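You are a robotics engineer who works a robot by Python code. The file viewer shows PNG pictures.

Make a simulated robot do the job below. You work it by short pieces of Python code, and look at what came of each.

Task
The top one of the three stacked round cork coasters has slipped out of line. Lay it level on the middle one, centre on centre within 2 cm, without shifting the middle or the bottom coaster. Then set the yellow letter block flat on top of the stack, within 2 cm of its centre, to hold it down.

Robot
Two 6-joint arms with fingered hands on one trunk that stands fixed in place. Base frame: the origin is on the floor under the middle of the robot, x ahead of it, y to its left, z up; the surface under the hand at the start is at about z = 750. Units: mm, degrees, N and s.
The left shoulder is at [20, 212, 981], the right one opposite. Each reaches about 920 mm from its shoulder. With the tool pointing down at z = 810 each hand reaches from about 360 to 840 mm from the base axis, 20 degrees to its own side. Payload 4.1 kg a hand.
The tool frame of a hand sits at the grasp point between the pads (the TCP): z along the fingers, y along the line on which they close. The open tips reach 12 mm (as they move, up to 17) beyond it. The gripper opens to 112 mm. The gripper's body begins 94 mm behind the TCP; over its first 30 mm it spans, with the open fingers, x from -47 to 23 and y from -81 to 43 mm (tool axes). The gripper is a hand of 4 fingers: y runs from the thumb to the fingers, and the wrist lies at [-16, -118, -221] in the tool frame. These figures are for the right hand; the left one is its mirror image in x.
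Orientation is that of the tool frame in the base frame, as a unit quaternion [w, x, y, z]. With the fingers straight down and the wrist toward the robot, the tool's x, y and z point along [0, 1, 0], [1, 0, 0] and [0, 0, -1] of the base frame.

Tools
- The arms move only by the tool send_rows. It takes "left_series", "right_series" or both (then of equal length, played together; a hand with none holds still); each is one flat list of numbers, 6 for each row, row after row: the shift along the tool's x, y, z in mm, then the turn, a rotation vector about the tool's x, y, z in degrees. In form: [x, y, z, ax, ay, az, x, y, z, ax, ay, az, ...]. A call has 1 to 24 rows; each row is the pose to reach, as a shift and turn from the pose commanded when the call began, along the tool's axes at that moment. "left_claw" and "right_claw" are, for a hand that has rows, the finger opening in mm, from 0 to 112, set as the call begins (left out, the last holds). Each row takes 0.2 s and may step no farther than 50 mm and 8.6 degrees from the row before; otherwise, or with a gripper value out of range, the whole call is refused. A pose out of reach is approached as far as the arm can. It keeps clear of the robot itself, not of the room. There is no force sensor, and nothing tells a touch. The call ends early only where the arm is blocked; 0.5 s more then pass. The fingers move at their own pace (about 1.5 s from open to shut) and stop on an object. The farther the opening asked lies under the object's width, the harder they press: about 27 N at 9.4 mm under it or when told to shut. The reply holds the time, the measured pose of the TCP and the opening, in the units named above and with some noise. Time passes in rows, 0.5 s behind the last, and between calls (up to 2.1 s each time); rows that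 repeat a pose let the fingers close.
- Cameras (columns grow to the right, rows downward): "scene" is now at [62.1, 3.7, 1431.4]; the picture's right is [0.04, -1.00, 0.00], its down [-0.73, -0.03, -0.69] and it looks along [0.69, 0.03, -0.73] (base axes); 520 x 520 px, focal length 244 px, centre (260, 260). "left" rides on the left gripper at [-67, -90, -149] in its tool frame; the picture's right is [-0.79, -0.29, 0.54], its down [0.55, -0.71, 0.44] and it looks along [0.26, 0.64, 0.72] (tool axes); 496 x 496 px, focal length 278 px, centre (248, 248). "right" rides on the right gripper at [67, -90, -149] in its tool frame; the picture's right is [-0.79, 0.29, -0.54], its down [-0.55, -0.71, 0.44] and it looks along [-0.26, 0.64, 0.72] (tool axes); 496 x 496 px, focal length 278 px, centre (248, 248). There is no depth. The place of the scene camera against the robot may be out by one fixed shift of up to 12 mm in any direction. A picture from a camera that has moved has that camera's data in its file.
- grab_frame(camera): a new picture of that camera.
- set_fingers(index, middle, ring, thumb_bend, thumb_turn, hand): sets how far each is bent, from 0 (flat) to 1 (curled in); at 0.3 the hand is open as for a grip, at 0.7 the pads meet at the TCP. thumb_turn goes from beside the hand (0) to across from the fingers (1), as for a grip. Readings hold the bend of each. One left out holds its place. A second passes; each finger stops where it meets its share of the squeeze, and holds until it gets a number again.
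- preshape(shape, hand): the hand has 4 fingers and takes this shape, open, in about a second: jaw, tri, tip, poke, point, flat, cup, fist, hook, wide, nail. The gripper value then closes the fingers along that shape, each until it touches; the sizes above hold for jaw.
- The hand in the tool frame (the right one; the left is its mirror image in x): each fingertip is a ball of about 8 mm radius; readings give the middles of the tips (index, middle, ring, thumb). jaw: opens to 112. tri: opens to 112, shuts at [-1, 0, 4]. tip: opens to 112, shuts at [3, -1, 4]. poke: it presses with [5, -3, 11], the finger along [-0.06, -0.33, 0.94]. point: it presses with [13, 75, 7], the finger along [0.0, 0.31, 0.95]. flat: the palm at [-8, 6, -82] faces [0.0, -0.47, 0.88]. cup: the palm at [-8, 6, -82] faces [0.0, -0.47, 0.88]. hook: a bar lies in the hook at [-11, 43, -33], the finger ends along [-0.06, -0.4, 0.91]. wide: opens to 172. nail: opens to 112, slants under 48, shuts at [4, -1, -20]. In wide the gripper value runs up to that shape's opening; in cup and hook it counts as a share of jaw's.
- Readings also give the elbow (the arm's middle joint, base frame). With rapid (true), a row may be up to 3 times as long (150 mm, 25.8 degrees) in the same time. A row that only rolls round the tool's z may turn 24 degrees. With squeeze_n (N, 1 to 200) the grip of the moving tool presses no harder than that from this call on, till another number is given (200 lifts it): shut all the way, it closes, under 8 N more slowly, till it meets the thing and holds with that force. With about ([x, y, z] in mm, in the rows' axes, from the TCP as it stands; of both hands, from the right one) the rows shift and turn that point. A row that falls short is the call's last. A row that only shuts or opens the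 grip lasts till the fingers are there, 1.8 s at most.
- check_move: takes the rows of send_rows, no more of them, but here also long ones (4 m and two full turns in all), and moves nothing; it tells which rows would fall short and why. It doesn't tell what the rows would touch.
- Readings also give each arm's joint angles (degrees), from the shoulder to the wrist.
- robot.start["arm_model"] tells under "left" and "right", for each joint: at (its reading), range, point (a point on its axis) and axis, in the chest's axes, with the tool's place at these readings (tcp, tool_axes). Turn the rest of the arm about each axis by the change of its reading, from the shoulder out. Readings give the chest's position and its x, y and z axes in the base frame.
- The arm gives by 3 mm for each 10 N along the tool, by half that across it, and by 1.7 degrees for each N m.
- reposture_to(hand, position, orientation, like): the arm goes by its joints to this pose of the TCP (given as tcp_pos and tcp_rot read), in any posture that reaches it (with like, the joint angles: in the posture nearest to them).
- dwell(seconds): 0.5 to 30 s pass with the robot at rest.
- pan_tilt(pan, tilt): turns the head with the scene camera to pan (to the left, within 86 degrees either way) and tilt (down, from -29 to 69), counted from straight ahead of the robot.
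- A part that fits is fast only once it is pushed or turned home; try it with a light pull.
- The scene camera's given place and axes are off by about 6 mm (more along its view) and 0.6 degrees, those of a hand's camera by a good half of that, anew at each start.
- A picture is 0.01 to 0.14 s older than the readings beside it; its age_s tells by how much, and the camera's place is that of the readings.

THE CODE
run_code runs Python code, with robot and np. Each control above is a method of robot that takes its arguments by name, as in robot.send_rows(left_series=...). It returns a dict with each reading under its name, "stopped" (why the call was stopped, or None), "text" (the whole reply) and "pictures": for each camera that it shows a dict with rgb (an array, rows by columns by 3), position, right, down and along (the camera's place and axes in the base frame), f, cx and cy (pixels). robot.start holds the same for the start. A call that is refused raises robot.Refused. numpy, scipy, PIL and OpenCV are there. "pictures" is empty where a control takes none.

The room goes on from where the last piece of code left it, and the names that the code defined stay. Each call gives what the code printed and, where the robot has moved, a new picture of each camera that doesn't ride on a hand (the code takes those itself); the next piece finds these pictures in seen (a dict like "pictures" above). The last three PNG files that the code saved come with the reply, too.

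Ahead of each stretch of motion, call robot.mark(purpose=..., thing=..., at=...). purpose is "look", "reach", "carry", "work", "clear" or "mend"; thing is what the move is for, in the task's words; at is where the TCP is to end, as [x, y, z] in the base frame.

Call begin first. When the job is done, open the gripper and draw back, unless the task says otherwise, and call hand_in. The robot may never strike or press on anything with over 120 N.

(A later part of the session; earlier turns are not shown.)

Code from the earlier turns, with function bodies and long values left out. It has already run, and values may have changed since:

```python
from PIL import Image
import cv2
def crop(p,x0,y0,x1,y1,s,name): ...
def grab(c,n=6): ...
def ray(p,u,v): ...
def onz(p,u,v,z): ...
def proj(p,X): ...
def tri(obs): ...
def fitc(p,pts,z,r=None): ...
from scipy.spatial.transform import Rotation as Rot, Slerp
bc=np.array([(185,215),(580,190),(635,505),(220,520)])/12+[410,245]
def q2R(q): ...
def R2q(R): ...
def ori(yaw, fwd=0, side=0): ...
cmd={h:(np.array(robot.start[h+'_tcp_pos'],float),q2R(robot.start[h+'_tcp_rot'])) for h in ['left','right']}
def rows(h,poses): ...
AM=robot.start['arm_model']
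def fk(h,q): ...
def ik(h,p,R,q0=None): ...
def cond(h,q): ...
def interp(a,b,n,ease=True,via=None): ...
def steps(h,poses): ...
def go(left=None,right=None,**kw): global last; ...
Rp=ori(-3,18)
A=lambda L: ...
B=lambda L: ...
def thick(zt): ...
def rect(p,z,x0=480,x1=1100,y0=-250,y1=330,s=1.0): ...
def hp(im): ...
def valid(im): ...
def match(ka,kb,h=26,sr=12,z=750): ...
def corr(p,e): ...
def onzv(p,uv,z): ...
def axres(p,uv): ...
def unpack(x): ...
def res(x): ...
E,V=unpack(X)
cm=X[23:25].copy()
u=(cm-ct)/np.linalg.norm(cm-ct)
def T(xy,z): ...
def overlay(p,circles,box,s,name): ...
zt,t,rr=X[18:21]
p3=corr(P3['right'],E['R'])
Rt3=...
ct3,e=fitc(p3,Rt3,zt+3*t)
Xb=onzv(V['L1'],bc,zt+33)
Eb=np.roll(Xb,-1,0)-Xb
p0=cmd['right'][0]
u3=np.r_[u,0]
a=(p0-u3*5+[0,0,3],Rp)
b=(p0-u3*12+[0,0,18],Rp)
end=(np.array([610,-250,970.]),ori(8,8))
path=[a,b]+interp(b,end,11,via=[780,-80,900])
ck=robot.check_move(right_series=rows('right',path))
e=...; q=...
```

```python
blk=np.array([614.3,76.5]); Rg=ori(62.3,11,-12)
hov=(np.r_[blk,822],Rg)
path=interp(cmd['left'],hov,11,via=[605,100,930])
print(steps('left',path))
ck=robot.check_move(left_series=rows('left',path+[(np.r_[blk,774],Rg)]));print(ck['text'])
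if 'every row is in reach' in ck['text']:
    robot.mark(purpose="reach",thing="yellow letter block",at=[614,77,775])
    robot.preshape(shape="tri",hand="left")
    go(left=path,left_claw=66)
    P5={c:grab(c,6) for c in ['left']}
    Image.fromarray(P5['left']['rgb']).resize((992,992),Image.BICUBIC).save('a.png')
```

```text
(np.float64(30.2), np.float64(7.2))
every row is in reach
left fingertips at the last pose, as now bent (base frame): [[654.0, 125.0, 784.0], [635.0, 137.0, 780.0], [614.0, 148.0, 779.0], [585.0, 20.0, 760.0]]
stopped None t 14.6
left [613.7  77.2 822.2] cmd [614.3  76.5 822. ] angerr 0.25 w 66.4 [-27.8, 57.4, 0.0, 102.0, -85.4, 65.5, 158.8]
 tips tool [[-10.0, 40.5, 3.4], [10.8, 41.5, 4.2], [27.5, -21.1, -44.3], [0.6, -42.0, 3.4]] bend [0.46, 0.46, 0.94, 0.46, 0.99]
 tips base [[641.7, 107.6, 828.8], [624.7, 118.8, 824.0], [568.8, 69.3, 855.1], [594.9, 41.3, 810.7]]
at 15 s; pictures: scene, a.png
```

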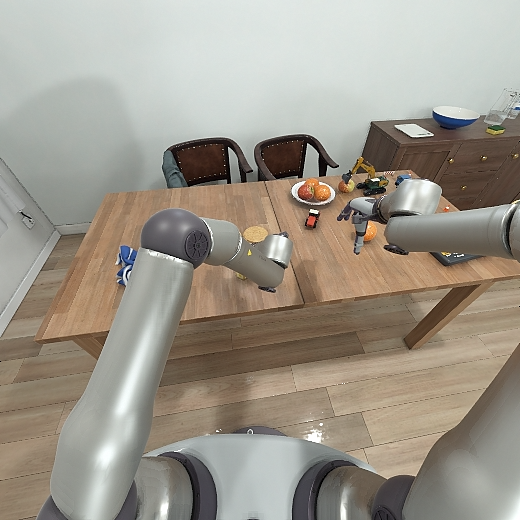

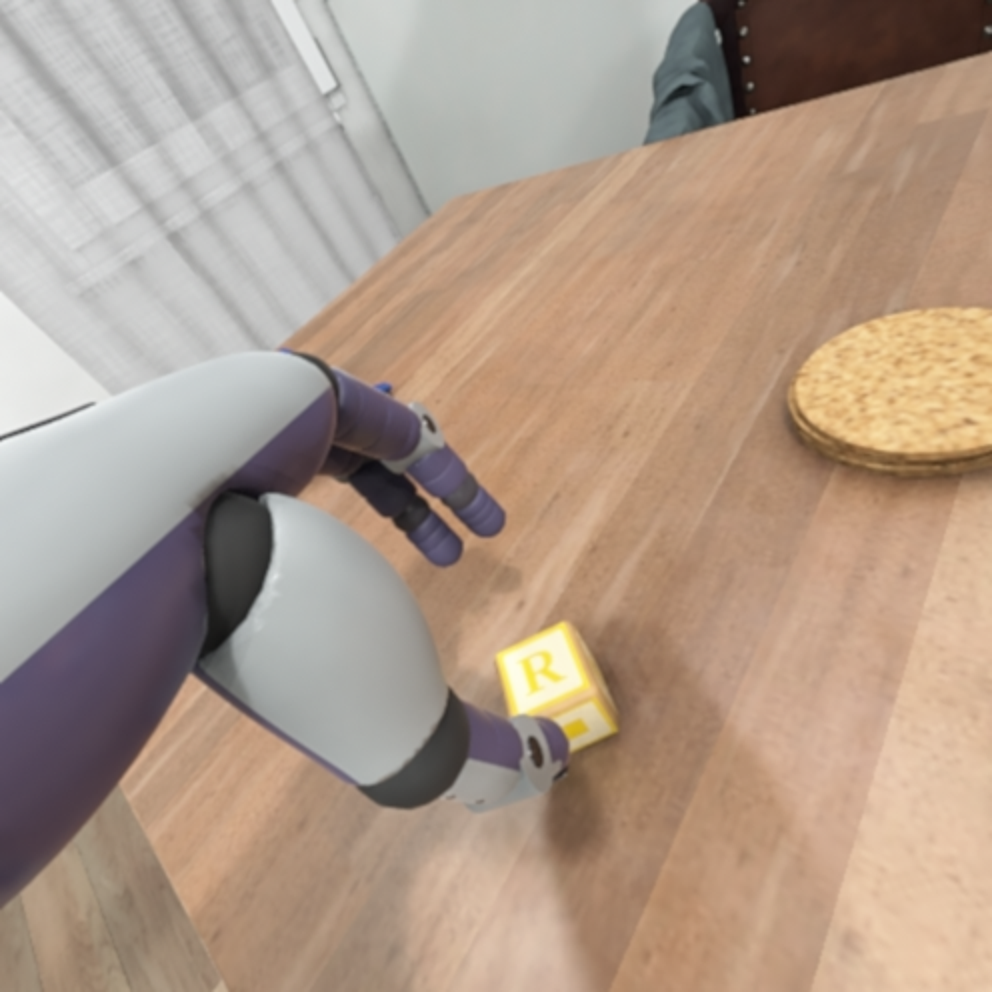

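```python
l5=corr(P5['left'],E['L'])
def cube(c,z0,yaw,a=33):
    R=Rot.from_euler('z',yaw,degrees=True).as_matrix()
    return np.array([[sx*a/2,sy*a/2,sz*a] for sz in (0,1) for sx,sy in [(1,1),(1,-1),(-1,-1),(-1,1)]])@R.T+[c[0],c[1],z0]
def ovp(p,W,box,s,name,W2=None):
    x0,y0,x1,y1=box
    im=np.array(Image.fromarray(p['rgb']).crop(box).resize(((x1-x0)*s,(y1-y0)*s),Image.BICUBIC))
    for q in (proj(p,W)-[x0,y0])*s: cv2.circle(im,(int(q[0]),int(q[1])),4,(255,0,0),-1)
    if W2 is not None:
        for q in (proj(p,W2)-[x0,y0])*s: cv2.circle(im,(int(q[0]),int(q[1])),4,(0,255,0),-1)
    Image.fromarray(im).save(name)
tips=np.array(last['left_fingertips'])@q2R(last['left_tcp_rot']).T+last['left_tcp_pos']
ovp(l5,cube(blk,zt,62.3),(190,230,340,410),6,'a.png',tips)
overlay(l5,[(cm,rr,zt,(255,0,0)),(ct3[:2],rr,zt+3*t,(0,0,255))],(380,140,496,250),8,'b.png')
```

```text
at 15 s; pictures: a.png, b.png
```

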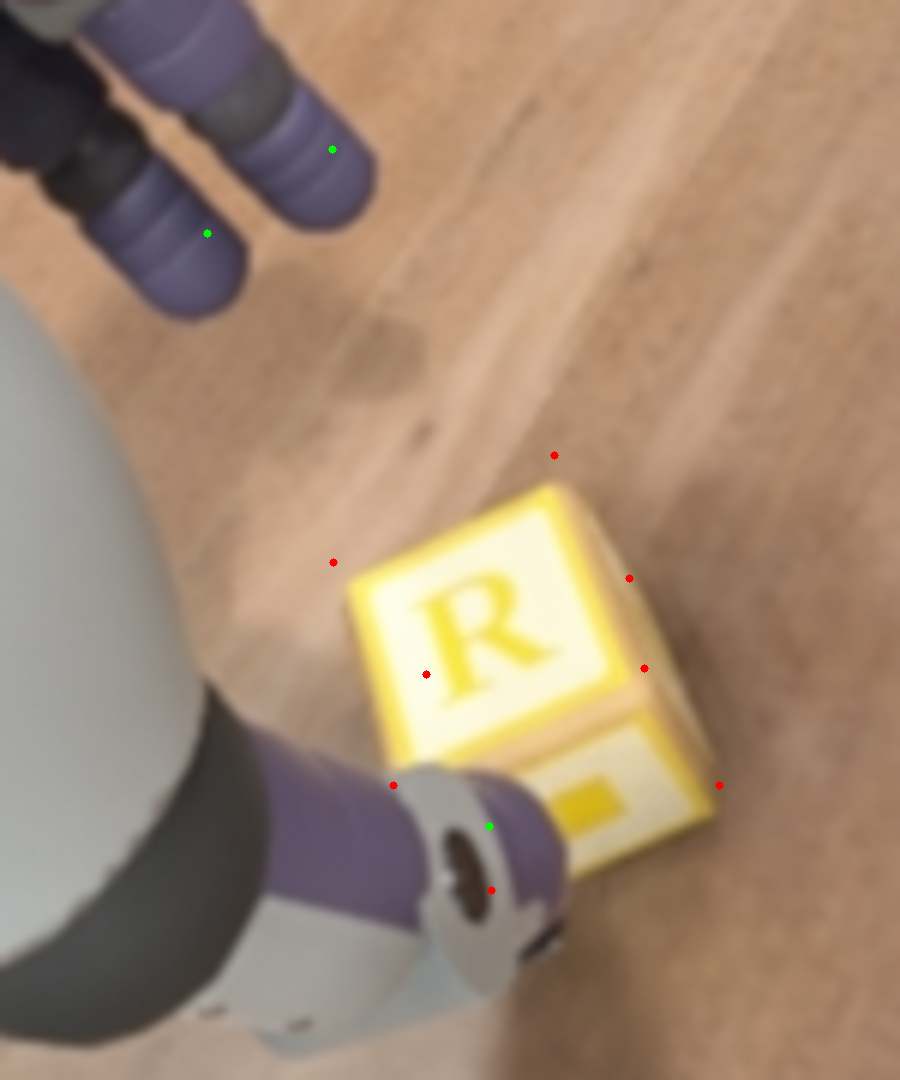

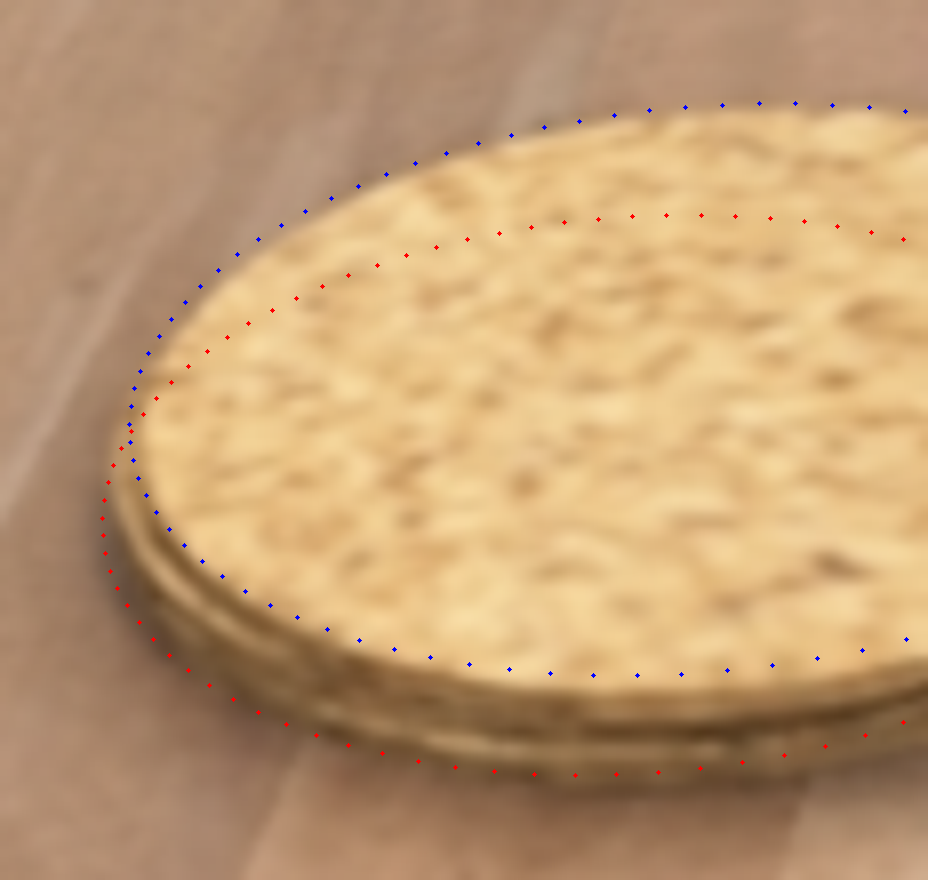

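```python
g=np.r_[blk+np.array([0.3,-0.8])-(Rg@np.array([0.4,0,4]))[:2],774.3]
path=interp(cmd['left'],(g,Rg),5)
print(g,steps('left',path))
go(left=path,left_claw=58)
P6=grab('left',3)
go(left=[(g,Rg)],left_claw=0,squeeze_n=10)
P7=grab('left',4)
crop(P6,170,220,350,420,5,'a.png');crop(P7,170,220,350,420,5,'b.png')
```

```text
[613.85567585  75.2296636  774.3       ] (np.float64(12.5), np.float64(0.0))
stopped None t 16.0
left [613.2  74.2 773.4] cmd [613.9  75.2 774.3] angerr 0.28 w 57.6 [-25.9, 62.3, 0.0, 102.2, -89.6, 64.7, 164.3]
 tips tool [[-8.6, 36.3, 3.4], [11.1, 37.9, 4.4], [27.5, -21.1, -44.3], [-0.1, -38.0, 3.1]] bend [0.49, 0.5, 0.94, 0.5, 1.0]
 tips base [[638.1, 101.6, 778.9], [622.5, 112.8, 774.2], [568.2, 66.5, 806.3], [596.6, 41.4, 763.1]]
stopped None t 17.7
left [613.1  74.4 773.7] cmd [613.9  75.2 774.3] angerr 0.3 w 30.7 [-25.9, 62.3, 0.0, 102.2, -89.6, 64.7, 164.2]
 tips tool [[-8.8, 22.5, 4.7], [11.5, 19.9, 4.6], [27.5, -21.1, -44.3], [0.5, -28.2, 3.1]] bend [0.6, 0.61, 0.94, 0.56, 1.0]
 tips base [[632.2, 89.9, 775.2], [613.8, 97.6, 770.7], [568.2, 66.7, 806.7], [600.5, 50.4, 765.3]]
at 18 s; pictures: scene, a.png, b.png
```

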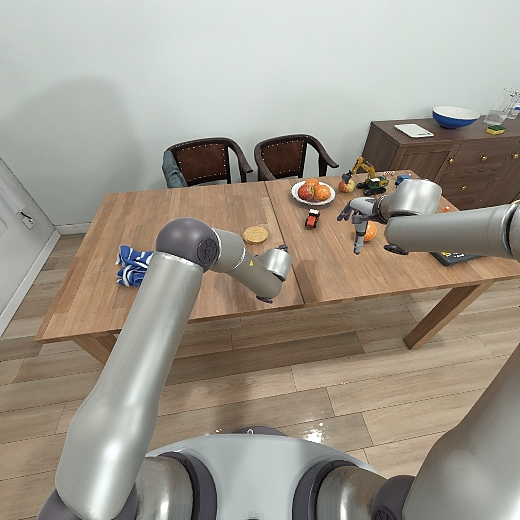

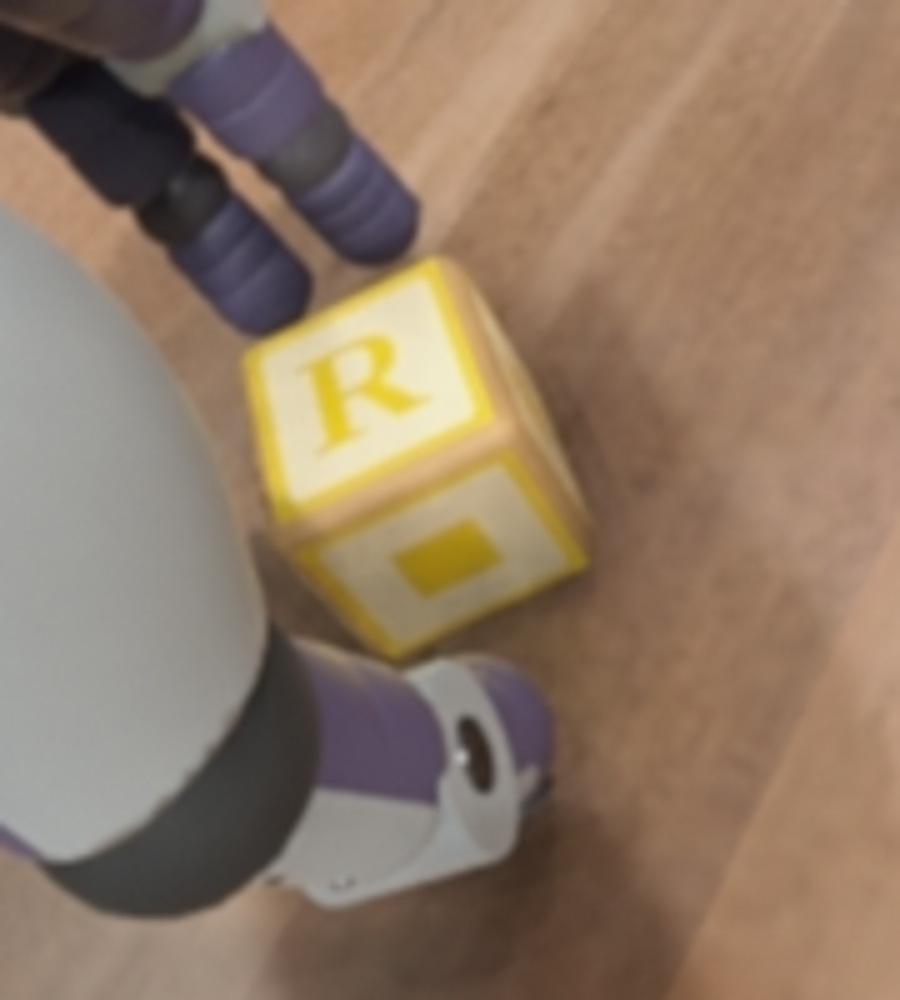

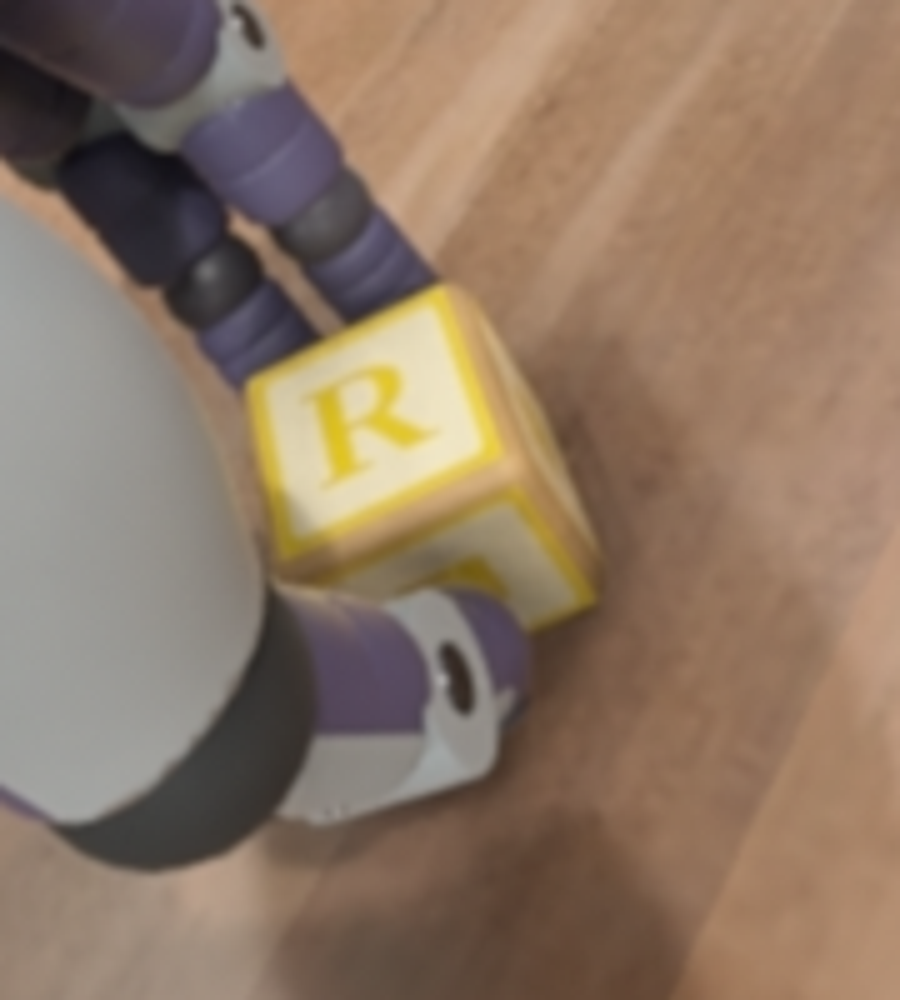

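```python
Rpl=ori(14,11,-12)
tcp7=np.array(last['left_tcp_pos']);R7=q2R(last['left_tcp_rot'])
bT=R7.T@(np.array([611.7,72.1,zt])-tcp7)   # block's bottom centre in the tool frame
tgt=np.array([825.5,40.3,zt+15.8])
pl_=tgt-Rpl@bT; print(pl_)
a=(g+[0,0,8],Rg); b=(g+[2,0,24],Rg)
c=(pl_+[0,0,14],Rpl)
mid=interp(b,c,11,ease=True)
# arc over the rim
path=[a,b]+[(p+[0,0,38*np.sin(np.pi*min(1,(i+1)/11))**0.8 if i<10 else 0],R) for i,(p,R) in enumerate(mid)]
print(steps('left',path)); print(np.array([p for p,R in path]).round())
q=last['left_joint angles']
for p,R in path[::2]+[(pl_,Rpl)]:
    q,e=ik('left',p,R,q);print(q,e,cond('left',q))
ck=robot.check_move(left_series=rows('left',path+[(pl_,Rpl)]));print(ck['text'])
if 'every row is in reach' in ck['text']:
    robot.mark(purpose="carry",thing="yellow letter block",at=[float(v) for v in pl_.round()])
    go(left=path)
    P8={c:grab(c,6) for c in ['left','right']}
    crop(P8['left'],170,220,350,420,5,'a.png')
    Image.fromarray(P8['left']['rgb']).resize((992,992),Image.BICUBIC).save('b.png')
    crop(P8['right'],10,70,150,200,7,'c.png')
```

```text
[828.1129714   40.82977616 789.50314491]
(np.float64(25.9), np.float64(5.8))
[[614.  75. 782.]
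 [616.  75. 798.]
 [626.  74. 812.]
 [641.  71. 822.]
 [661.  68. 830.]
 [684.  64. 835.]
 [709.  60. 838.]
 [735.  56. 839.]
 [760.  52. 837.]
 [783.  48. 833.]
 [803.  45. 826.]
 [818.  42. 817.]
 [828.  41. 804.]]
[-26.1  61.3   0.  102.4 -89.   64.7 163.6] 0.0 93.6
[-26.5  58.6   0.  100.9 -88.1  64.  158.1] 0.0 92.1
[-24.3  57.9   0.   96.6 -92.7  59.  149.7] 0.0 85.5
[-20.7  59.3   0.   89.1 -97.9  50.3 138.9] 0.0 73.6
[-17.   63.3   0.   77.8 -99.5  39.3 125.5] 0.0 56.3
[-14.6  69.7   0.   63.3 -92.3  29.5 107.3] 0.0 36.0
[-13.7  77.6   0.   48.4 -77.5  25.   86.6] 0.0 20.1
[-13.   78.6   0.   48.7 -80.6  24.2  89.5] 0.0 20.1
every row is in reach
left fingertips at the last pose, as now bent (base frame): [[851.0, 37.0, 791.0], [846.0, 55.0, 786.0], [792.0, 68.0, 823.0], [802.0, 33.0, 781.0]]
stopped None t 20.8
left [828.8  40.4 804. ] cmd [828.1  40.8 803.5] angerr 0.27 w 29.8 [-13.7, 77.5, 0.0, 48.7, -78.2, 24.6, 87.5]
 tips tool [[-7.5, 20.7, 3.9], [10.3, 19.6, 4.4], [27.7, -25.0, -63.5], [-0.1, -26.3, 2.8]] bend [0.61, 0.61, 1.0, 0.57, 1.0]
 tips base [[850.9, 37.5, 805.8], [846.4, 54.2, 801.4], [784.6, 71.1, 854.3], [804.4, 33.6, 796.2]]
at 21 s; pictures: scene, a.png, b.png, c.png
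```

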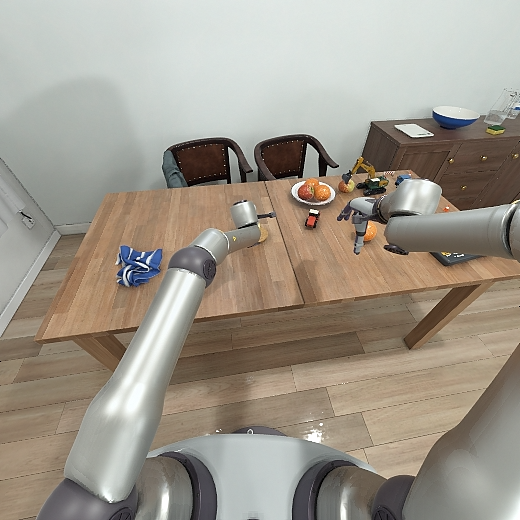

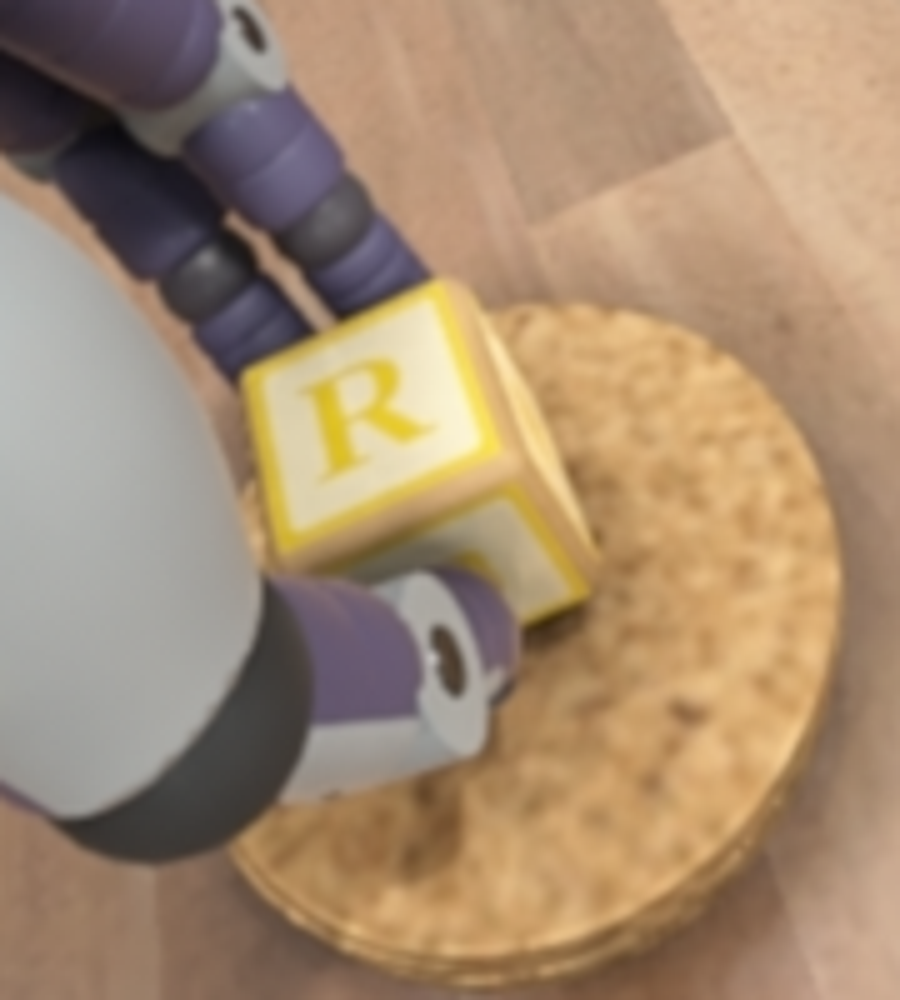

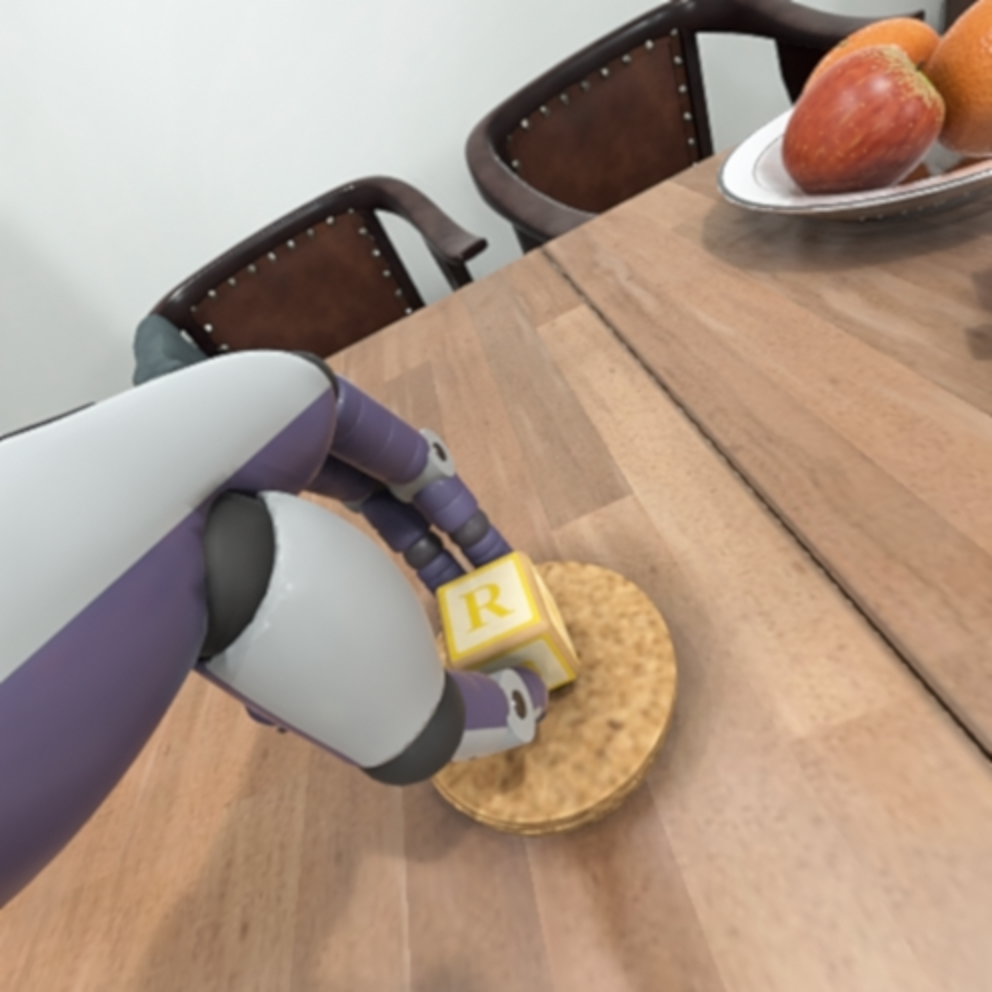

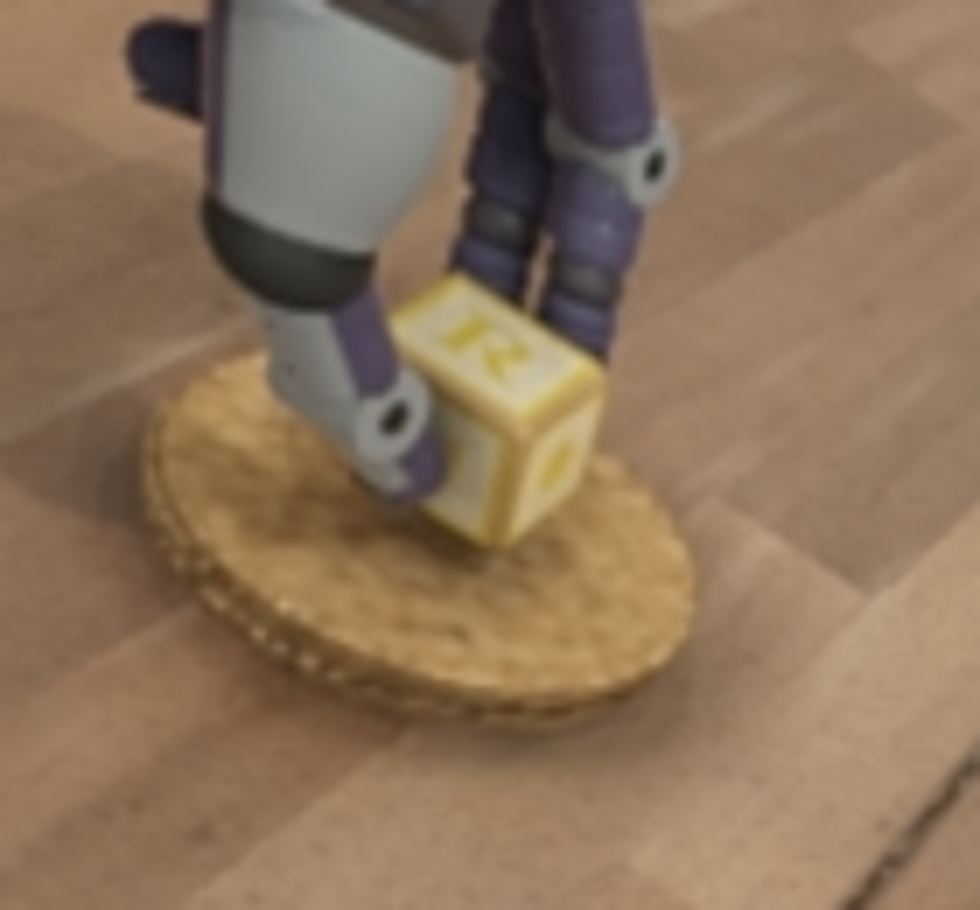

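```python
dn=pl_+np.array([-1.5,0,-0.8])
path=[(dn+[0.7,0,8.5],Rpl),(dn+[0.2,0,4],Rpl),(dn+[0,0,1.5],Rpl),(dn,Rpl)]
go(left=path)
P9={c:grab(c,6) for c in ['left','right']}
crop(P9['left'],170,220,350,420,5,'a.png')
ovp(corr(P9['right'],E['R']),cube(tgt,tgt[2],14),(10,70,150,200),7,'b.png')
```

```text
stopped None t 21.8
left [826.   40.2 790.7] cmd [826.6  40.8 788.7] angerr 0.51 w 29.8 [-12.8, 78.0, 0.0, 50.1, -83.1, 23.6, 92.3]
 tips tool [[-7.5, 20.7, 3.9], [10.3, 19.6, 4.4], [27.7, -25.0, -63.5], [-0.1, -26.3, 2.8]] bend [0.61, 0.61, 1.0, 0.57, 1.0]
 tips base [[848.1, 37.3, 792.6], [843.7, 54.0, 788.1], [781.7, 71.1, 840.8], [801.7, 33.4, 782.9]]
at 22 s; pictures: scene, a.png, b.png
```

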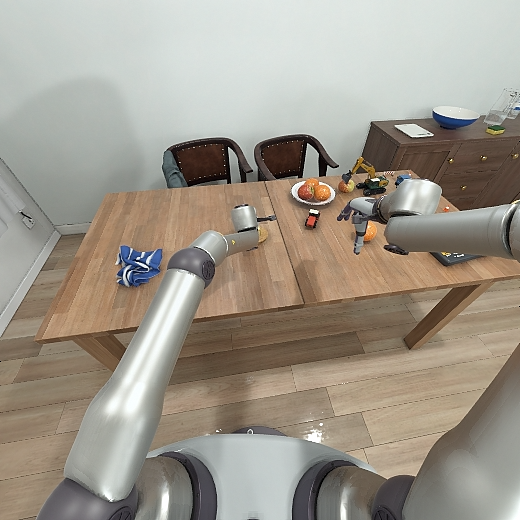

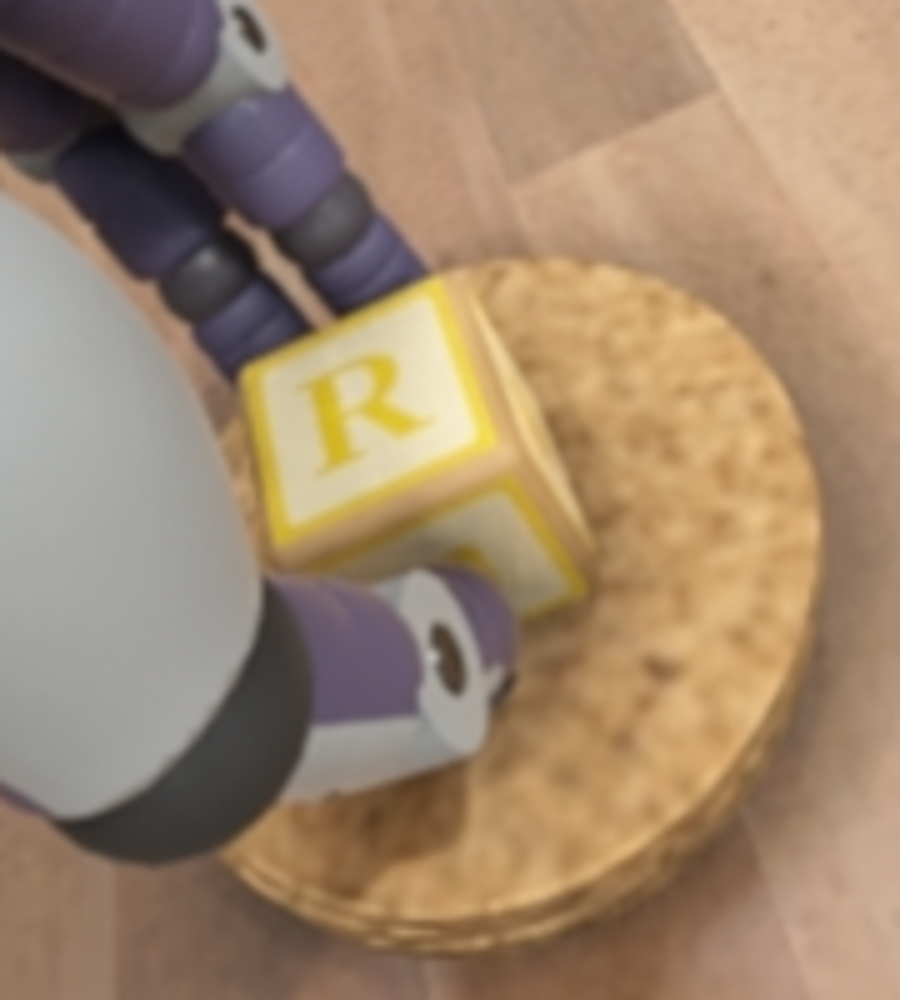

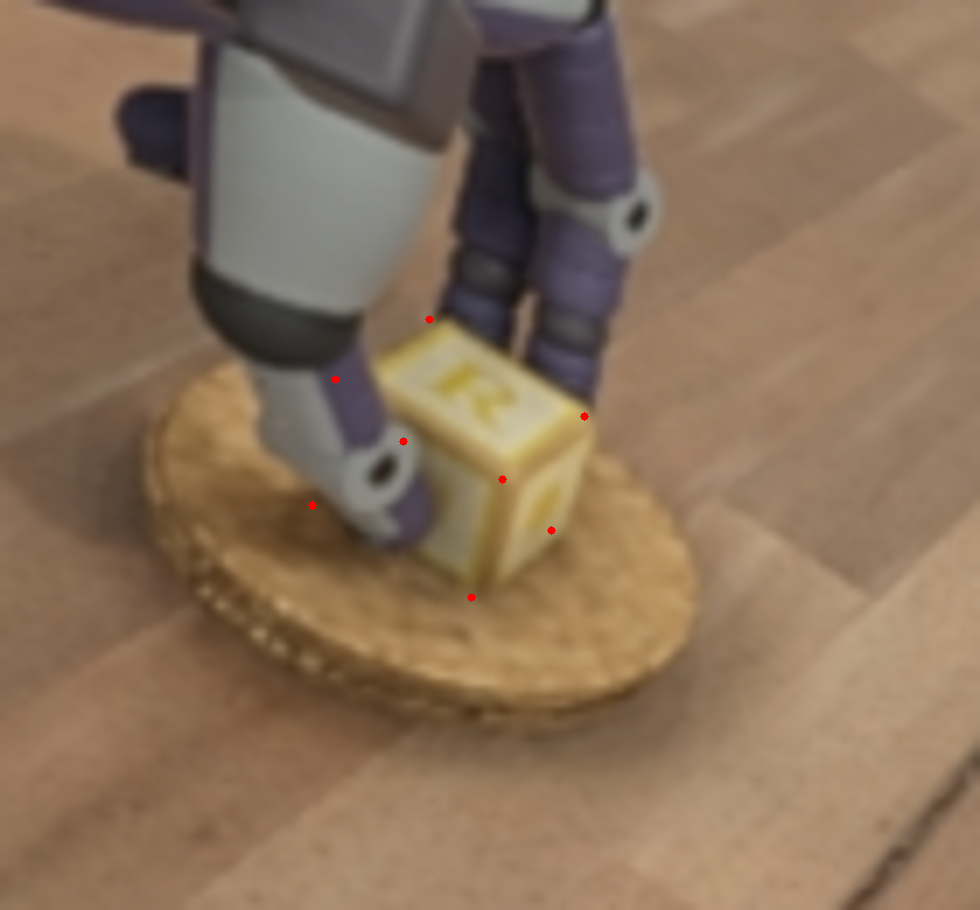

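```python
p0=cmd['left'][0]
a=(p0+[0,0,8],Rpl); b=(p0+[-2,0,24],Rpl); c=(p0+[-7,1,44],Rpl)
end=(np.array([620,200,980.]),ori(8,4,-3))
path=[a,b,c]+interp(c,end,9,via=[780,65,915])
print(steps('left',path))
q=last['left_joint angles']
for p,R in path[::2]+[end]:
    q,e=ik('left',p,R,q);print(q,e,cond('left',q))
ck=robot.check_move(left_series=rows('left',path));print(ck['text'])
if 'every row is in reach' in ck['text']:
    robot.mark(purpose="clear",thing="yellow letter block",at=[620,200,980])
    go(left=[(p0,Rpl)],left_claw=64)
    if last['left_width']>52:
        go(left=path,left_claw=90)
    P10={c:grab(c,8) for c in ['left','right','scene']}
    ovp(corr(P10['right'],E['R']),cube(tgt,tgt[2],14),(10,70,150,200),7,'a.png')
    Image.fromarray(P10['left']['rgb']).resize((992,992),Image.BICUBIC).save('b.png')
    crop(P10['scene'],220,200,300,280,11,'c.png')
```

```text
(np.float64(47.2), np.float64(1.8))
[-13.2  77.5   0.   49.9 -80.7  24.4  89.8] 0.0 21.0
[-14.5  72.7   0.   54.1 -79.   25.5  88.7] 0.0 24.2
[-15.1  67.2   0.   60.2 -77.3  26.5  86.4] 0.0 28.3
[-15.   56.    0.   74.1 -78.1  26.9  85.8] 0.0 34.8
[-13.7  42.    0.   90.8 -79.   26.6  84.4] 0.0 39.5
[-11.7  29.8   0.  103.4 -77.1  26.1  79.5] 0.0 41.4
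[-10.9  26.3   0.  106.6 -75.8  25.9  77.2] 0.0 41.6
every row is in reach
left fingertips at the last pose, as now bent (base frame): [[642.0, 195.0, 977.0], [638.0, 213.0, 976.0], [588.0, 227.0, 1039.0], [594.0, 196.0, 975.0]]
stopped None t 23.4
left [826.8  40.4 790.3] cmd [826.6  40.8 788.7] angerr 0.35 w 62.7 [-13.1, 78.6, 0.0, 49.0, -80.6, 24.2, 89.8]
 tips tool [[-10.0, 39.0, 5.3], [11.1, 39.8, 5.3], [27.8, -21.5, -46.6], [0.0, -41.3, 3.3]] bend [0.47, 0.47, 0.94, 0.48, 1.0]
 tips base [[867.2, 39.3, 794.6], [863.7, 59.7, 790.3], [790.2, 69.4, 825.2], [788.2, 30.0, 779.4]]
stopped None t 26.3
left [619.6 200.6 980.5] cmd [620. 200. 980.] angerr 0.29 w 90.5 [-11.1, 26.3, 0.0, 106.4, -75.0, 26.0, 76.7]
 tips tool [[-10.6, 51.2, 5.2], [10.4, 52.3, 4.5], [27.8, -21.5, -46.6], [0.5, -53.6, 2.8]] bend [0.38, 0.38, 0.94, 0.38, 0.98]
 tips base [[672.0, 197.1, 979.3], [670.2, 218.1, 978.9], [591.1, 227.2, 1023.9], [566.8, 193.4, 974.1]]
at 26 s; pictures: scene, a.png, b.png, c.png
```

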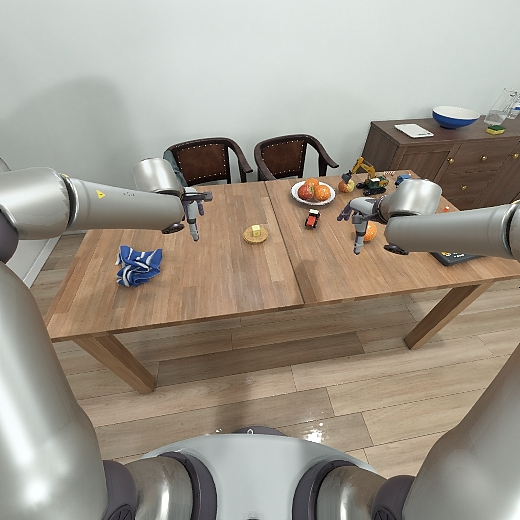

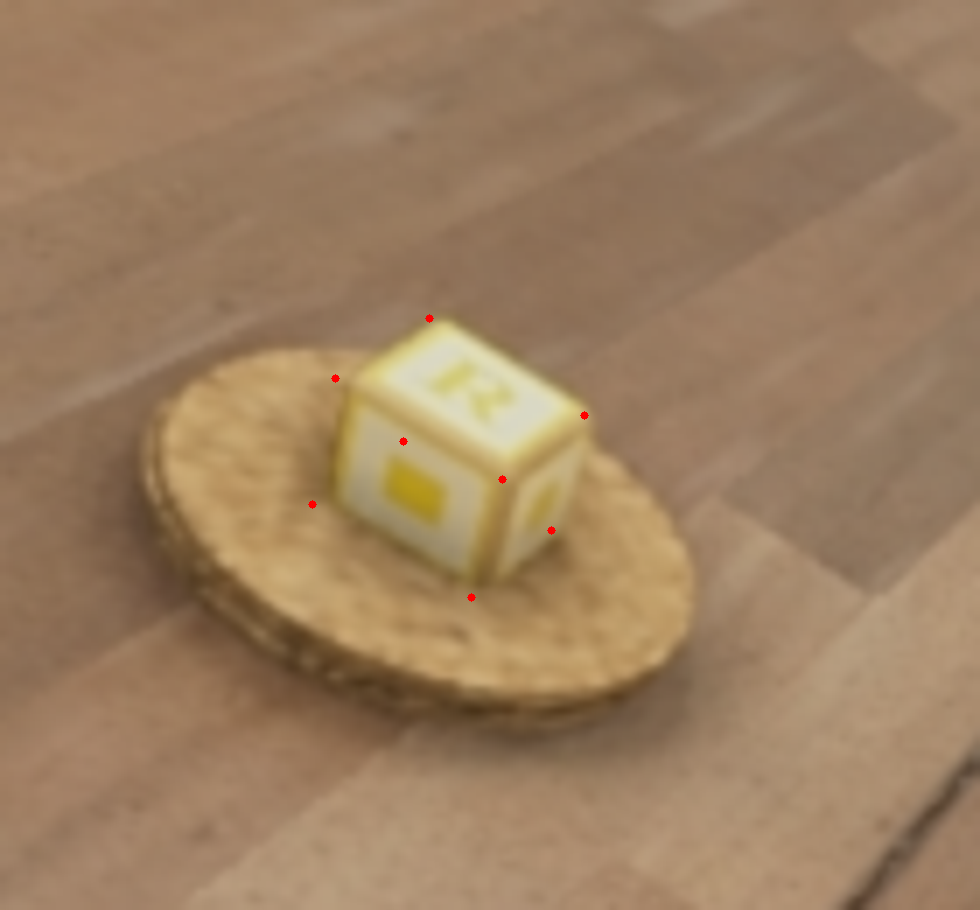

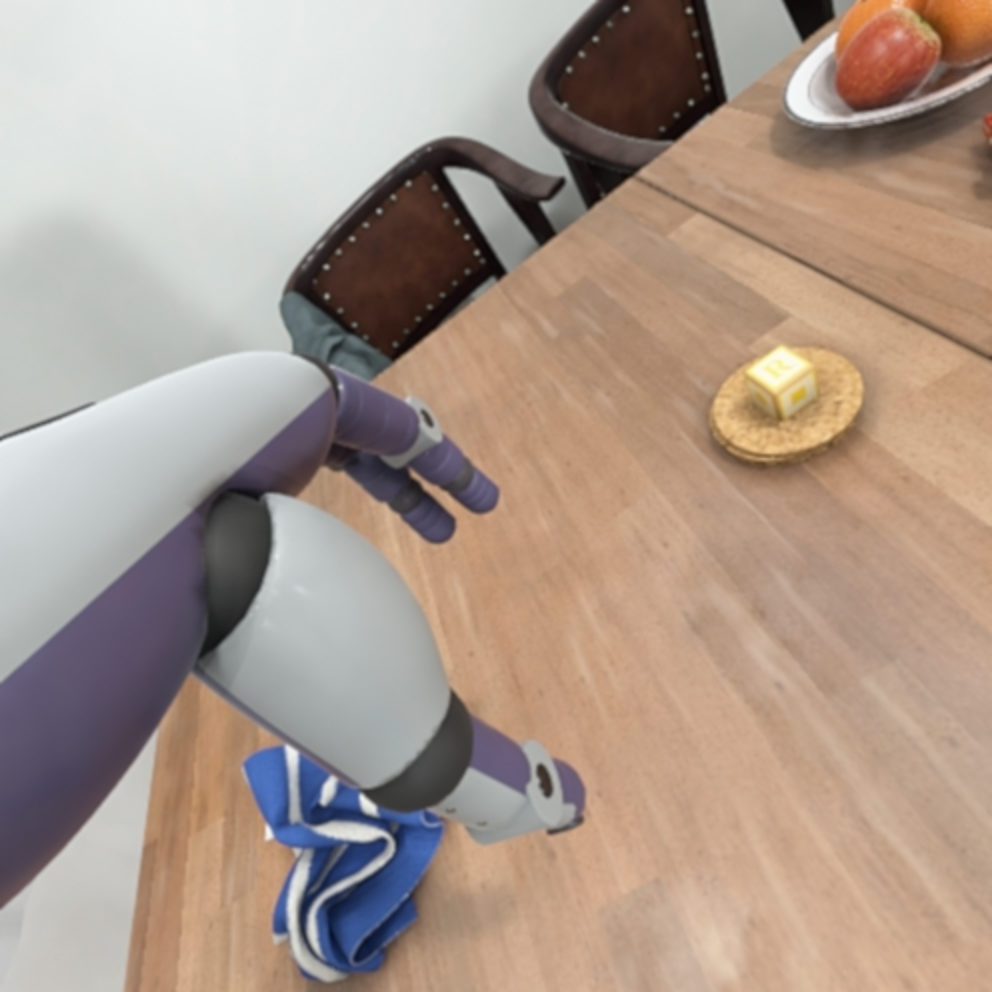

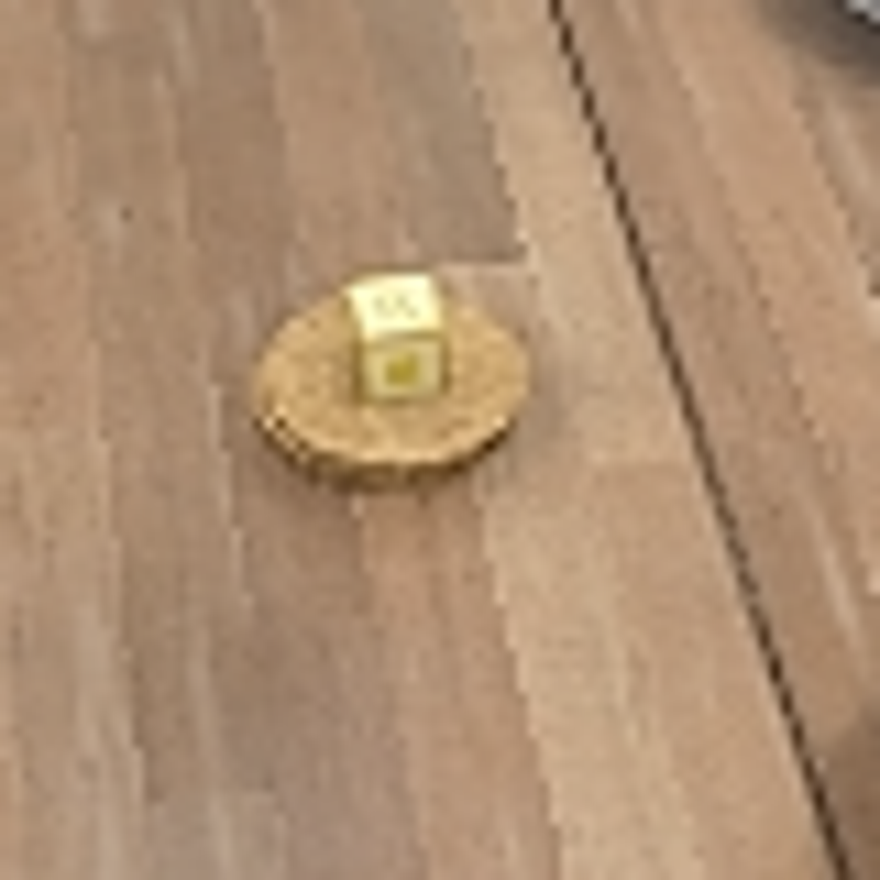

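```python
l10=corr(P10['left'],E['L']);r10=corr(P10['right'],E['R'])
b=onzv(r10,np.array([[474/7+10,392/7+70]]),zt+3*t+32.5)[0];print('block (right cam)',b,b[:2]-cm,b[:2]-ct3[:2])
b=onzv(l10,np.array([[780/2,367/2]]),zt+3*t+32.5)[0];print('block (left cam)',b,b[:2]-cm,b[:2]-ct3[:2])
overlay(l10,[(cm,rr,zt+2*t,(255,0,0)),(ct3[:2],rr,zt+3*t,(0,0,255)),(cm,rr,zt,(0,255,0))],(345,160,445,245),10,'a.png')
```

```text
block (right cam) [828.52624009  40.92428438 800.02110808] [ 3.10150948 -1.87153557] [3.02624009 2.82428438]
block (left cam) [825.29493436  35.78824072 800.02110808] [-0.12979626 -7.00757923] [-0.20506564 -2.31175928]
at 26 s; pictures: a.png
```

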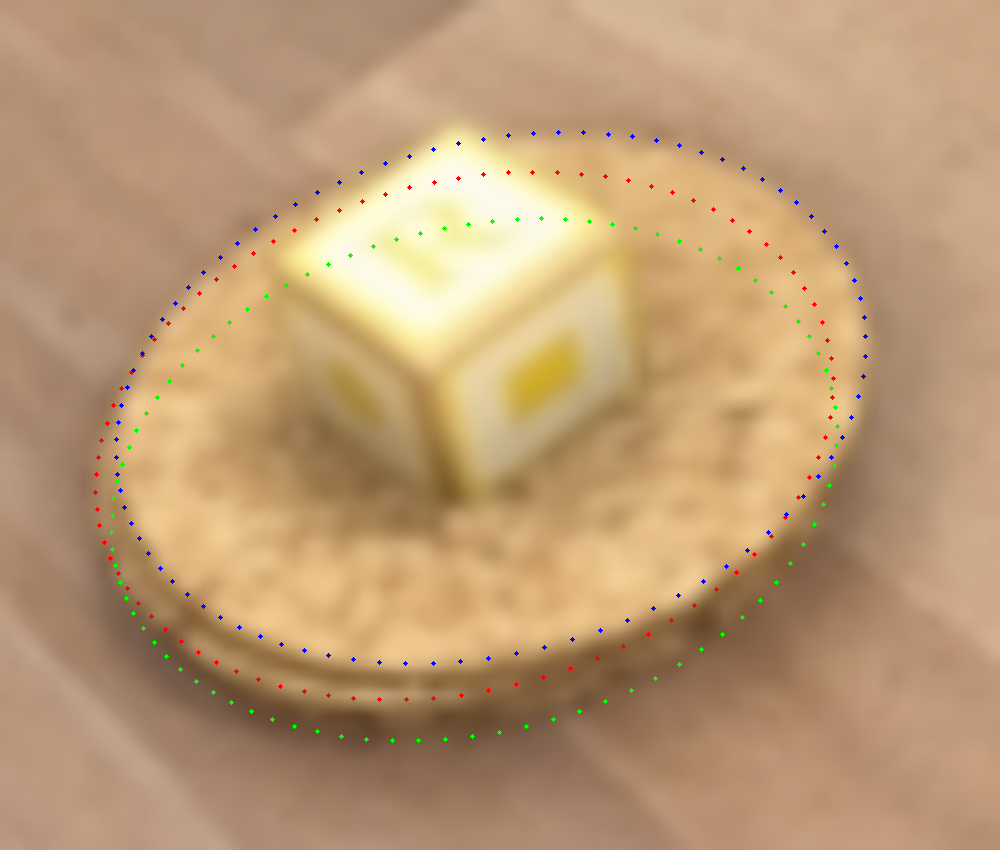

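Request:
hand_in()

```text
Handed in.
```

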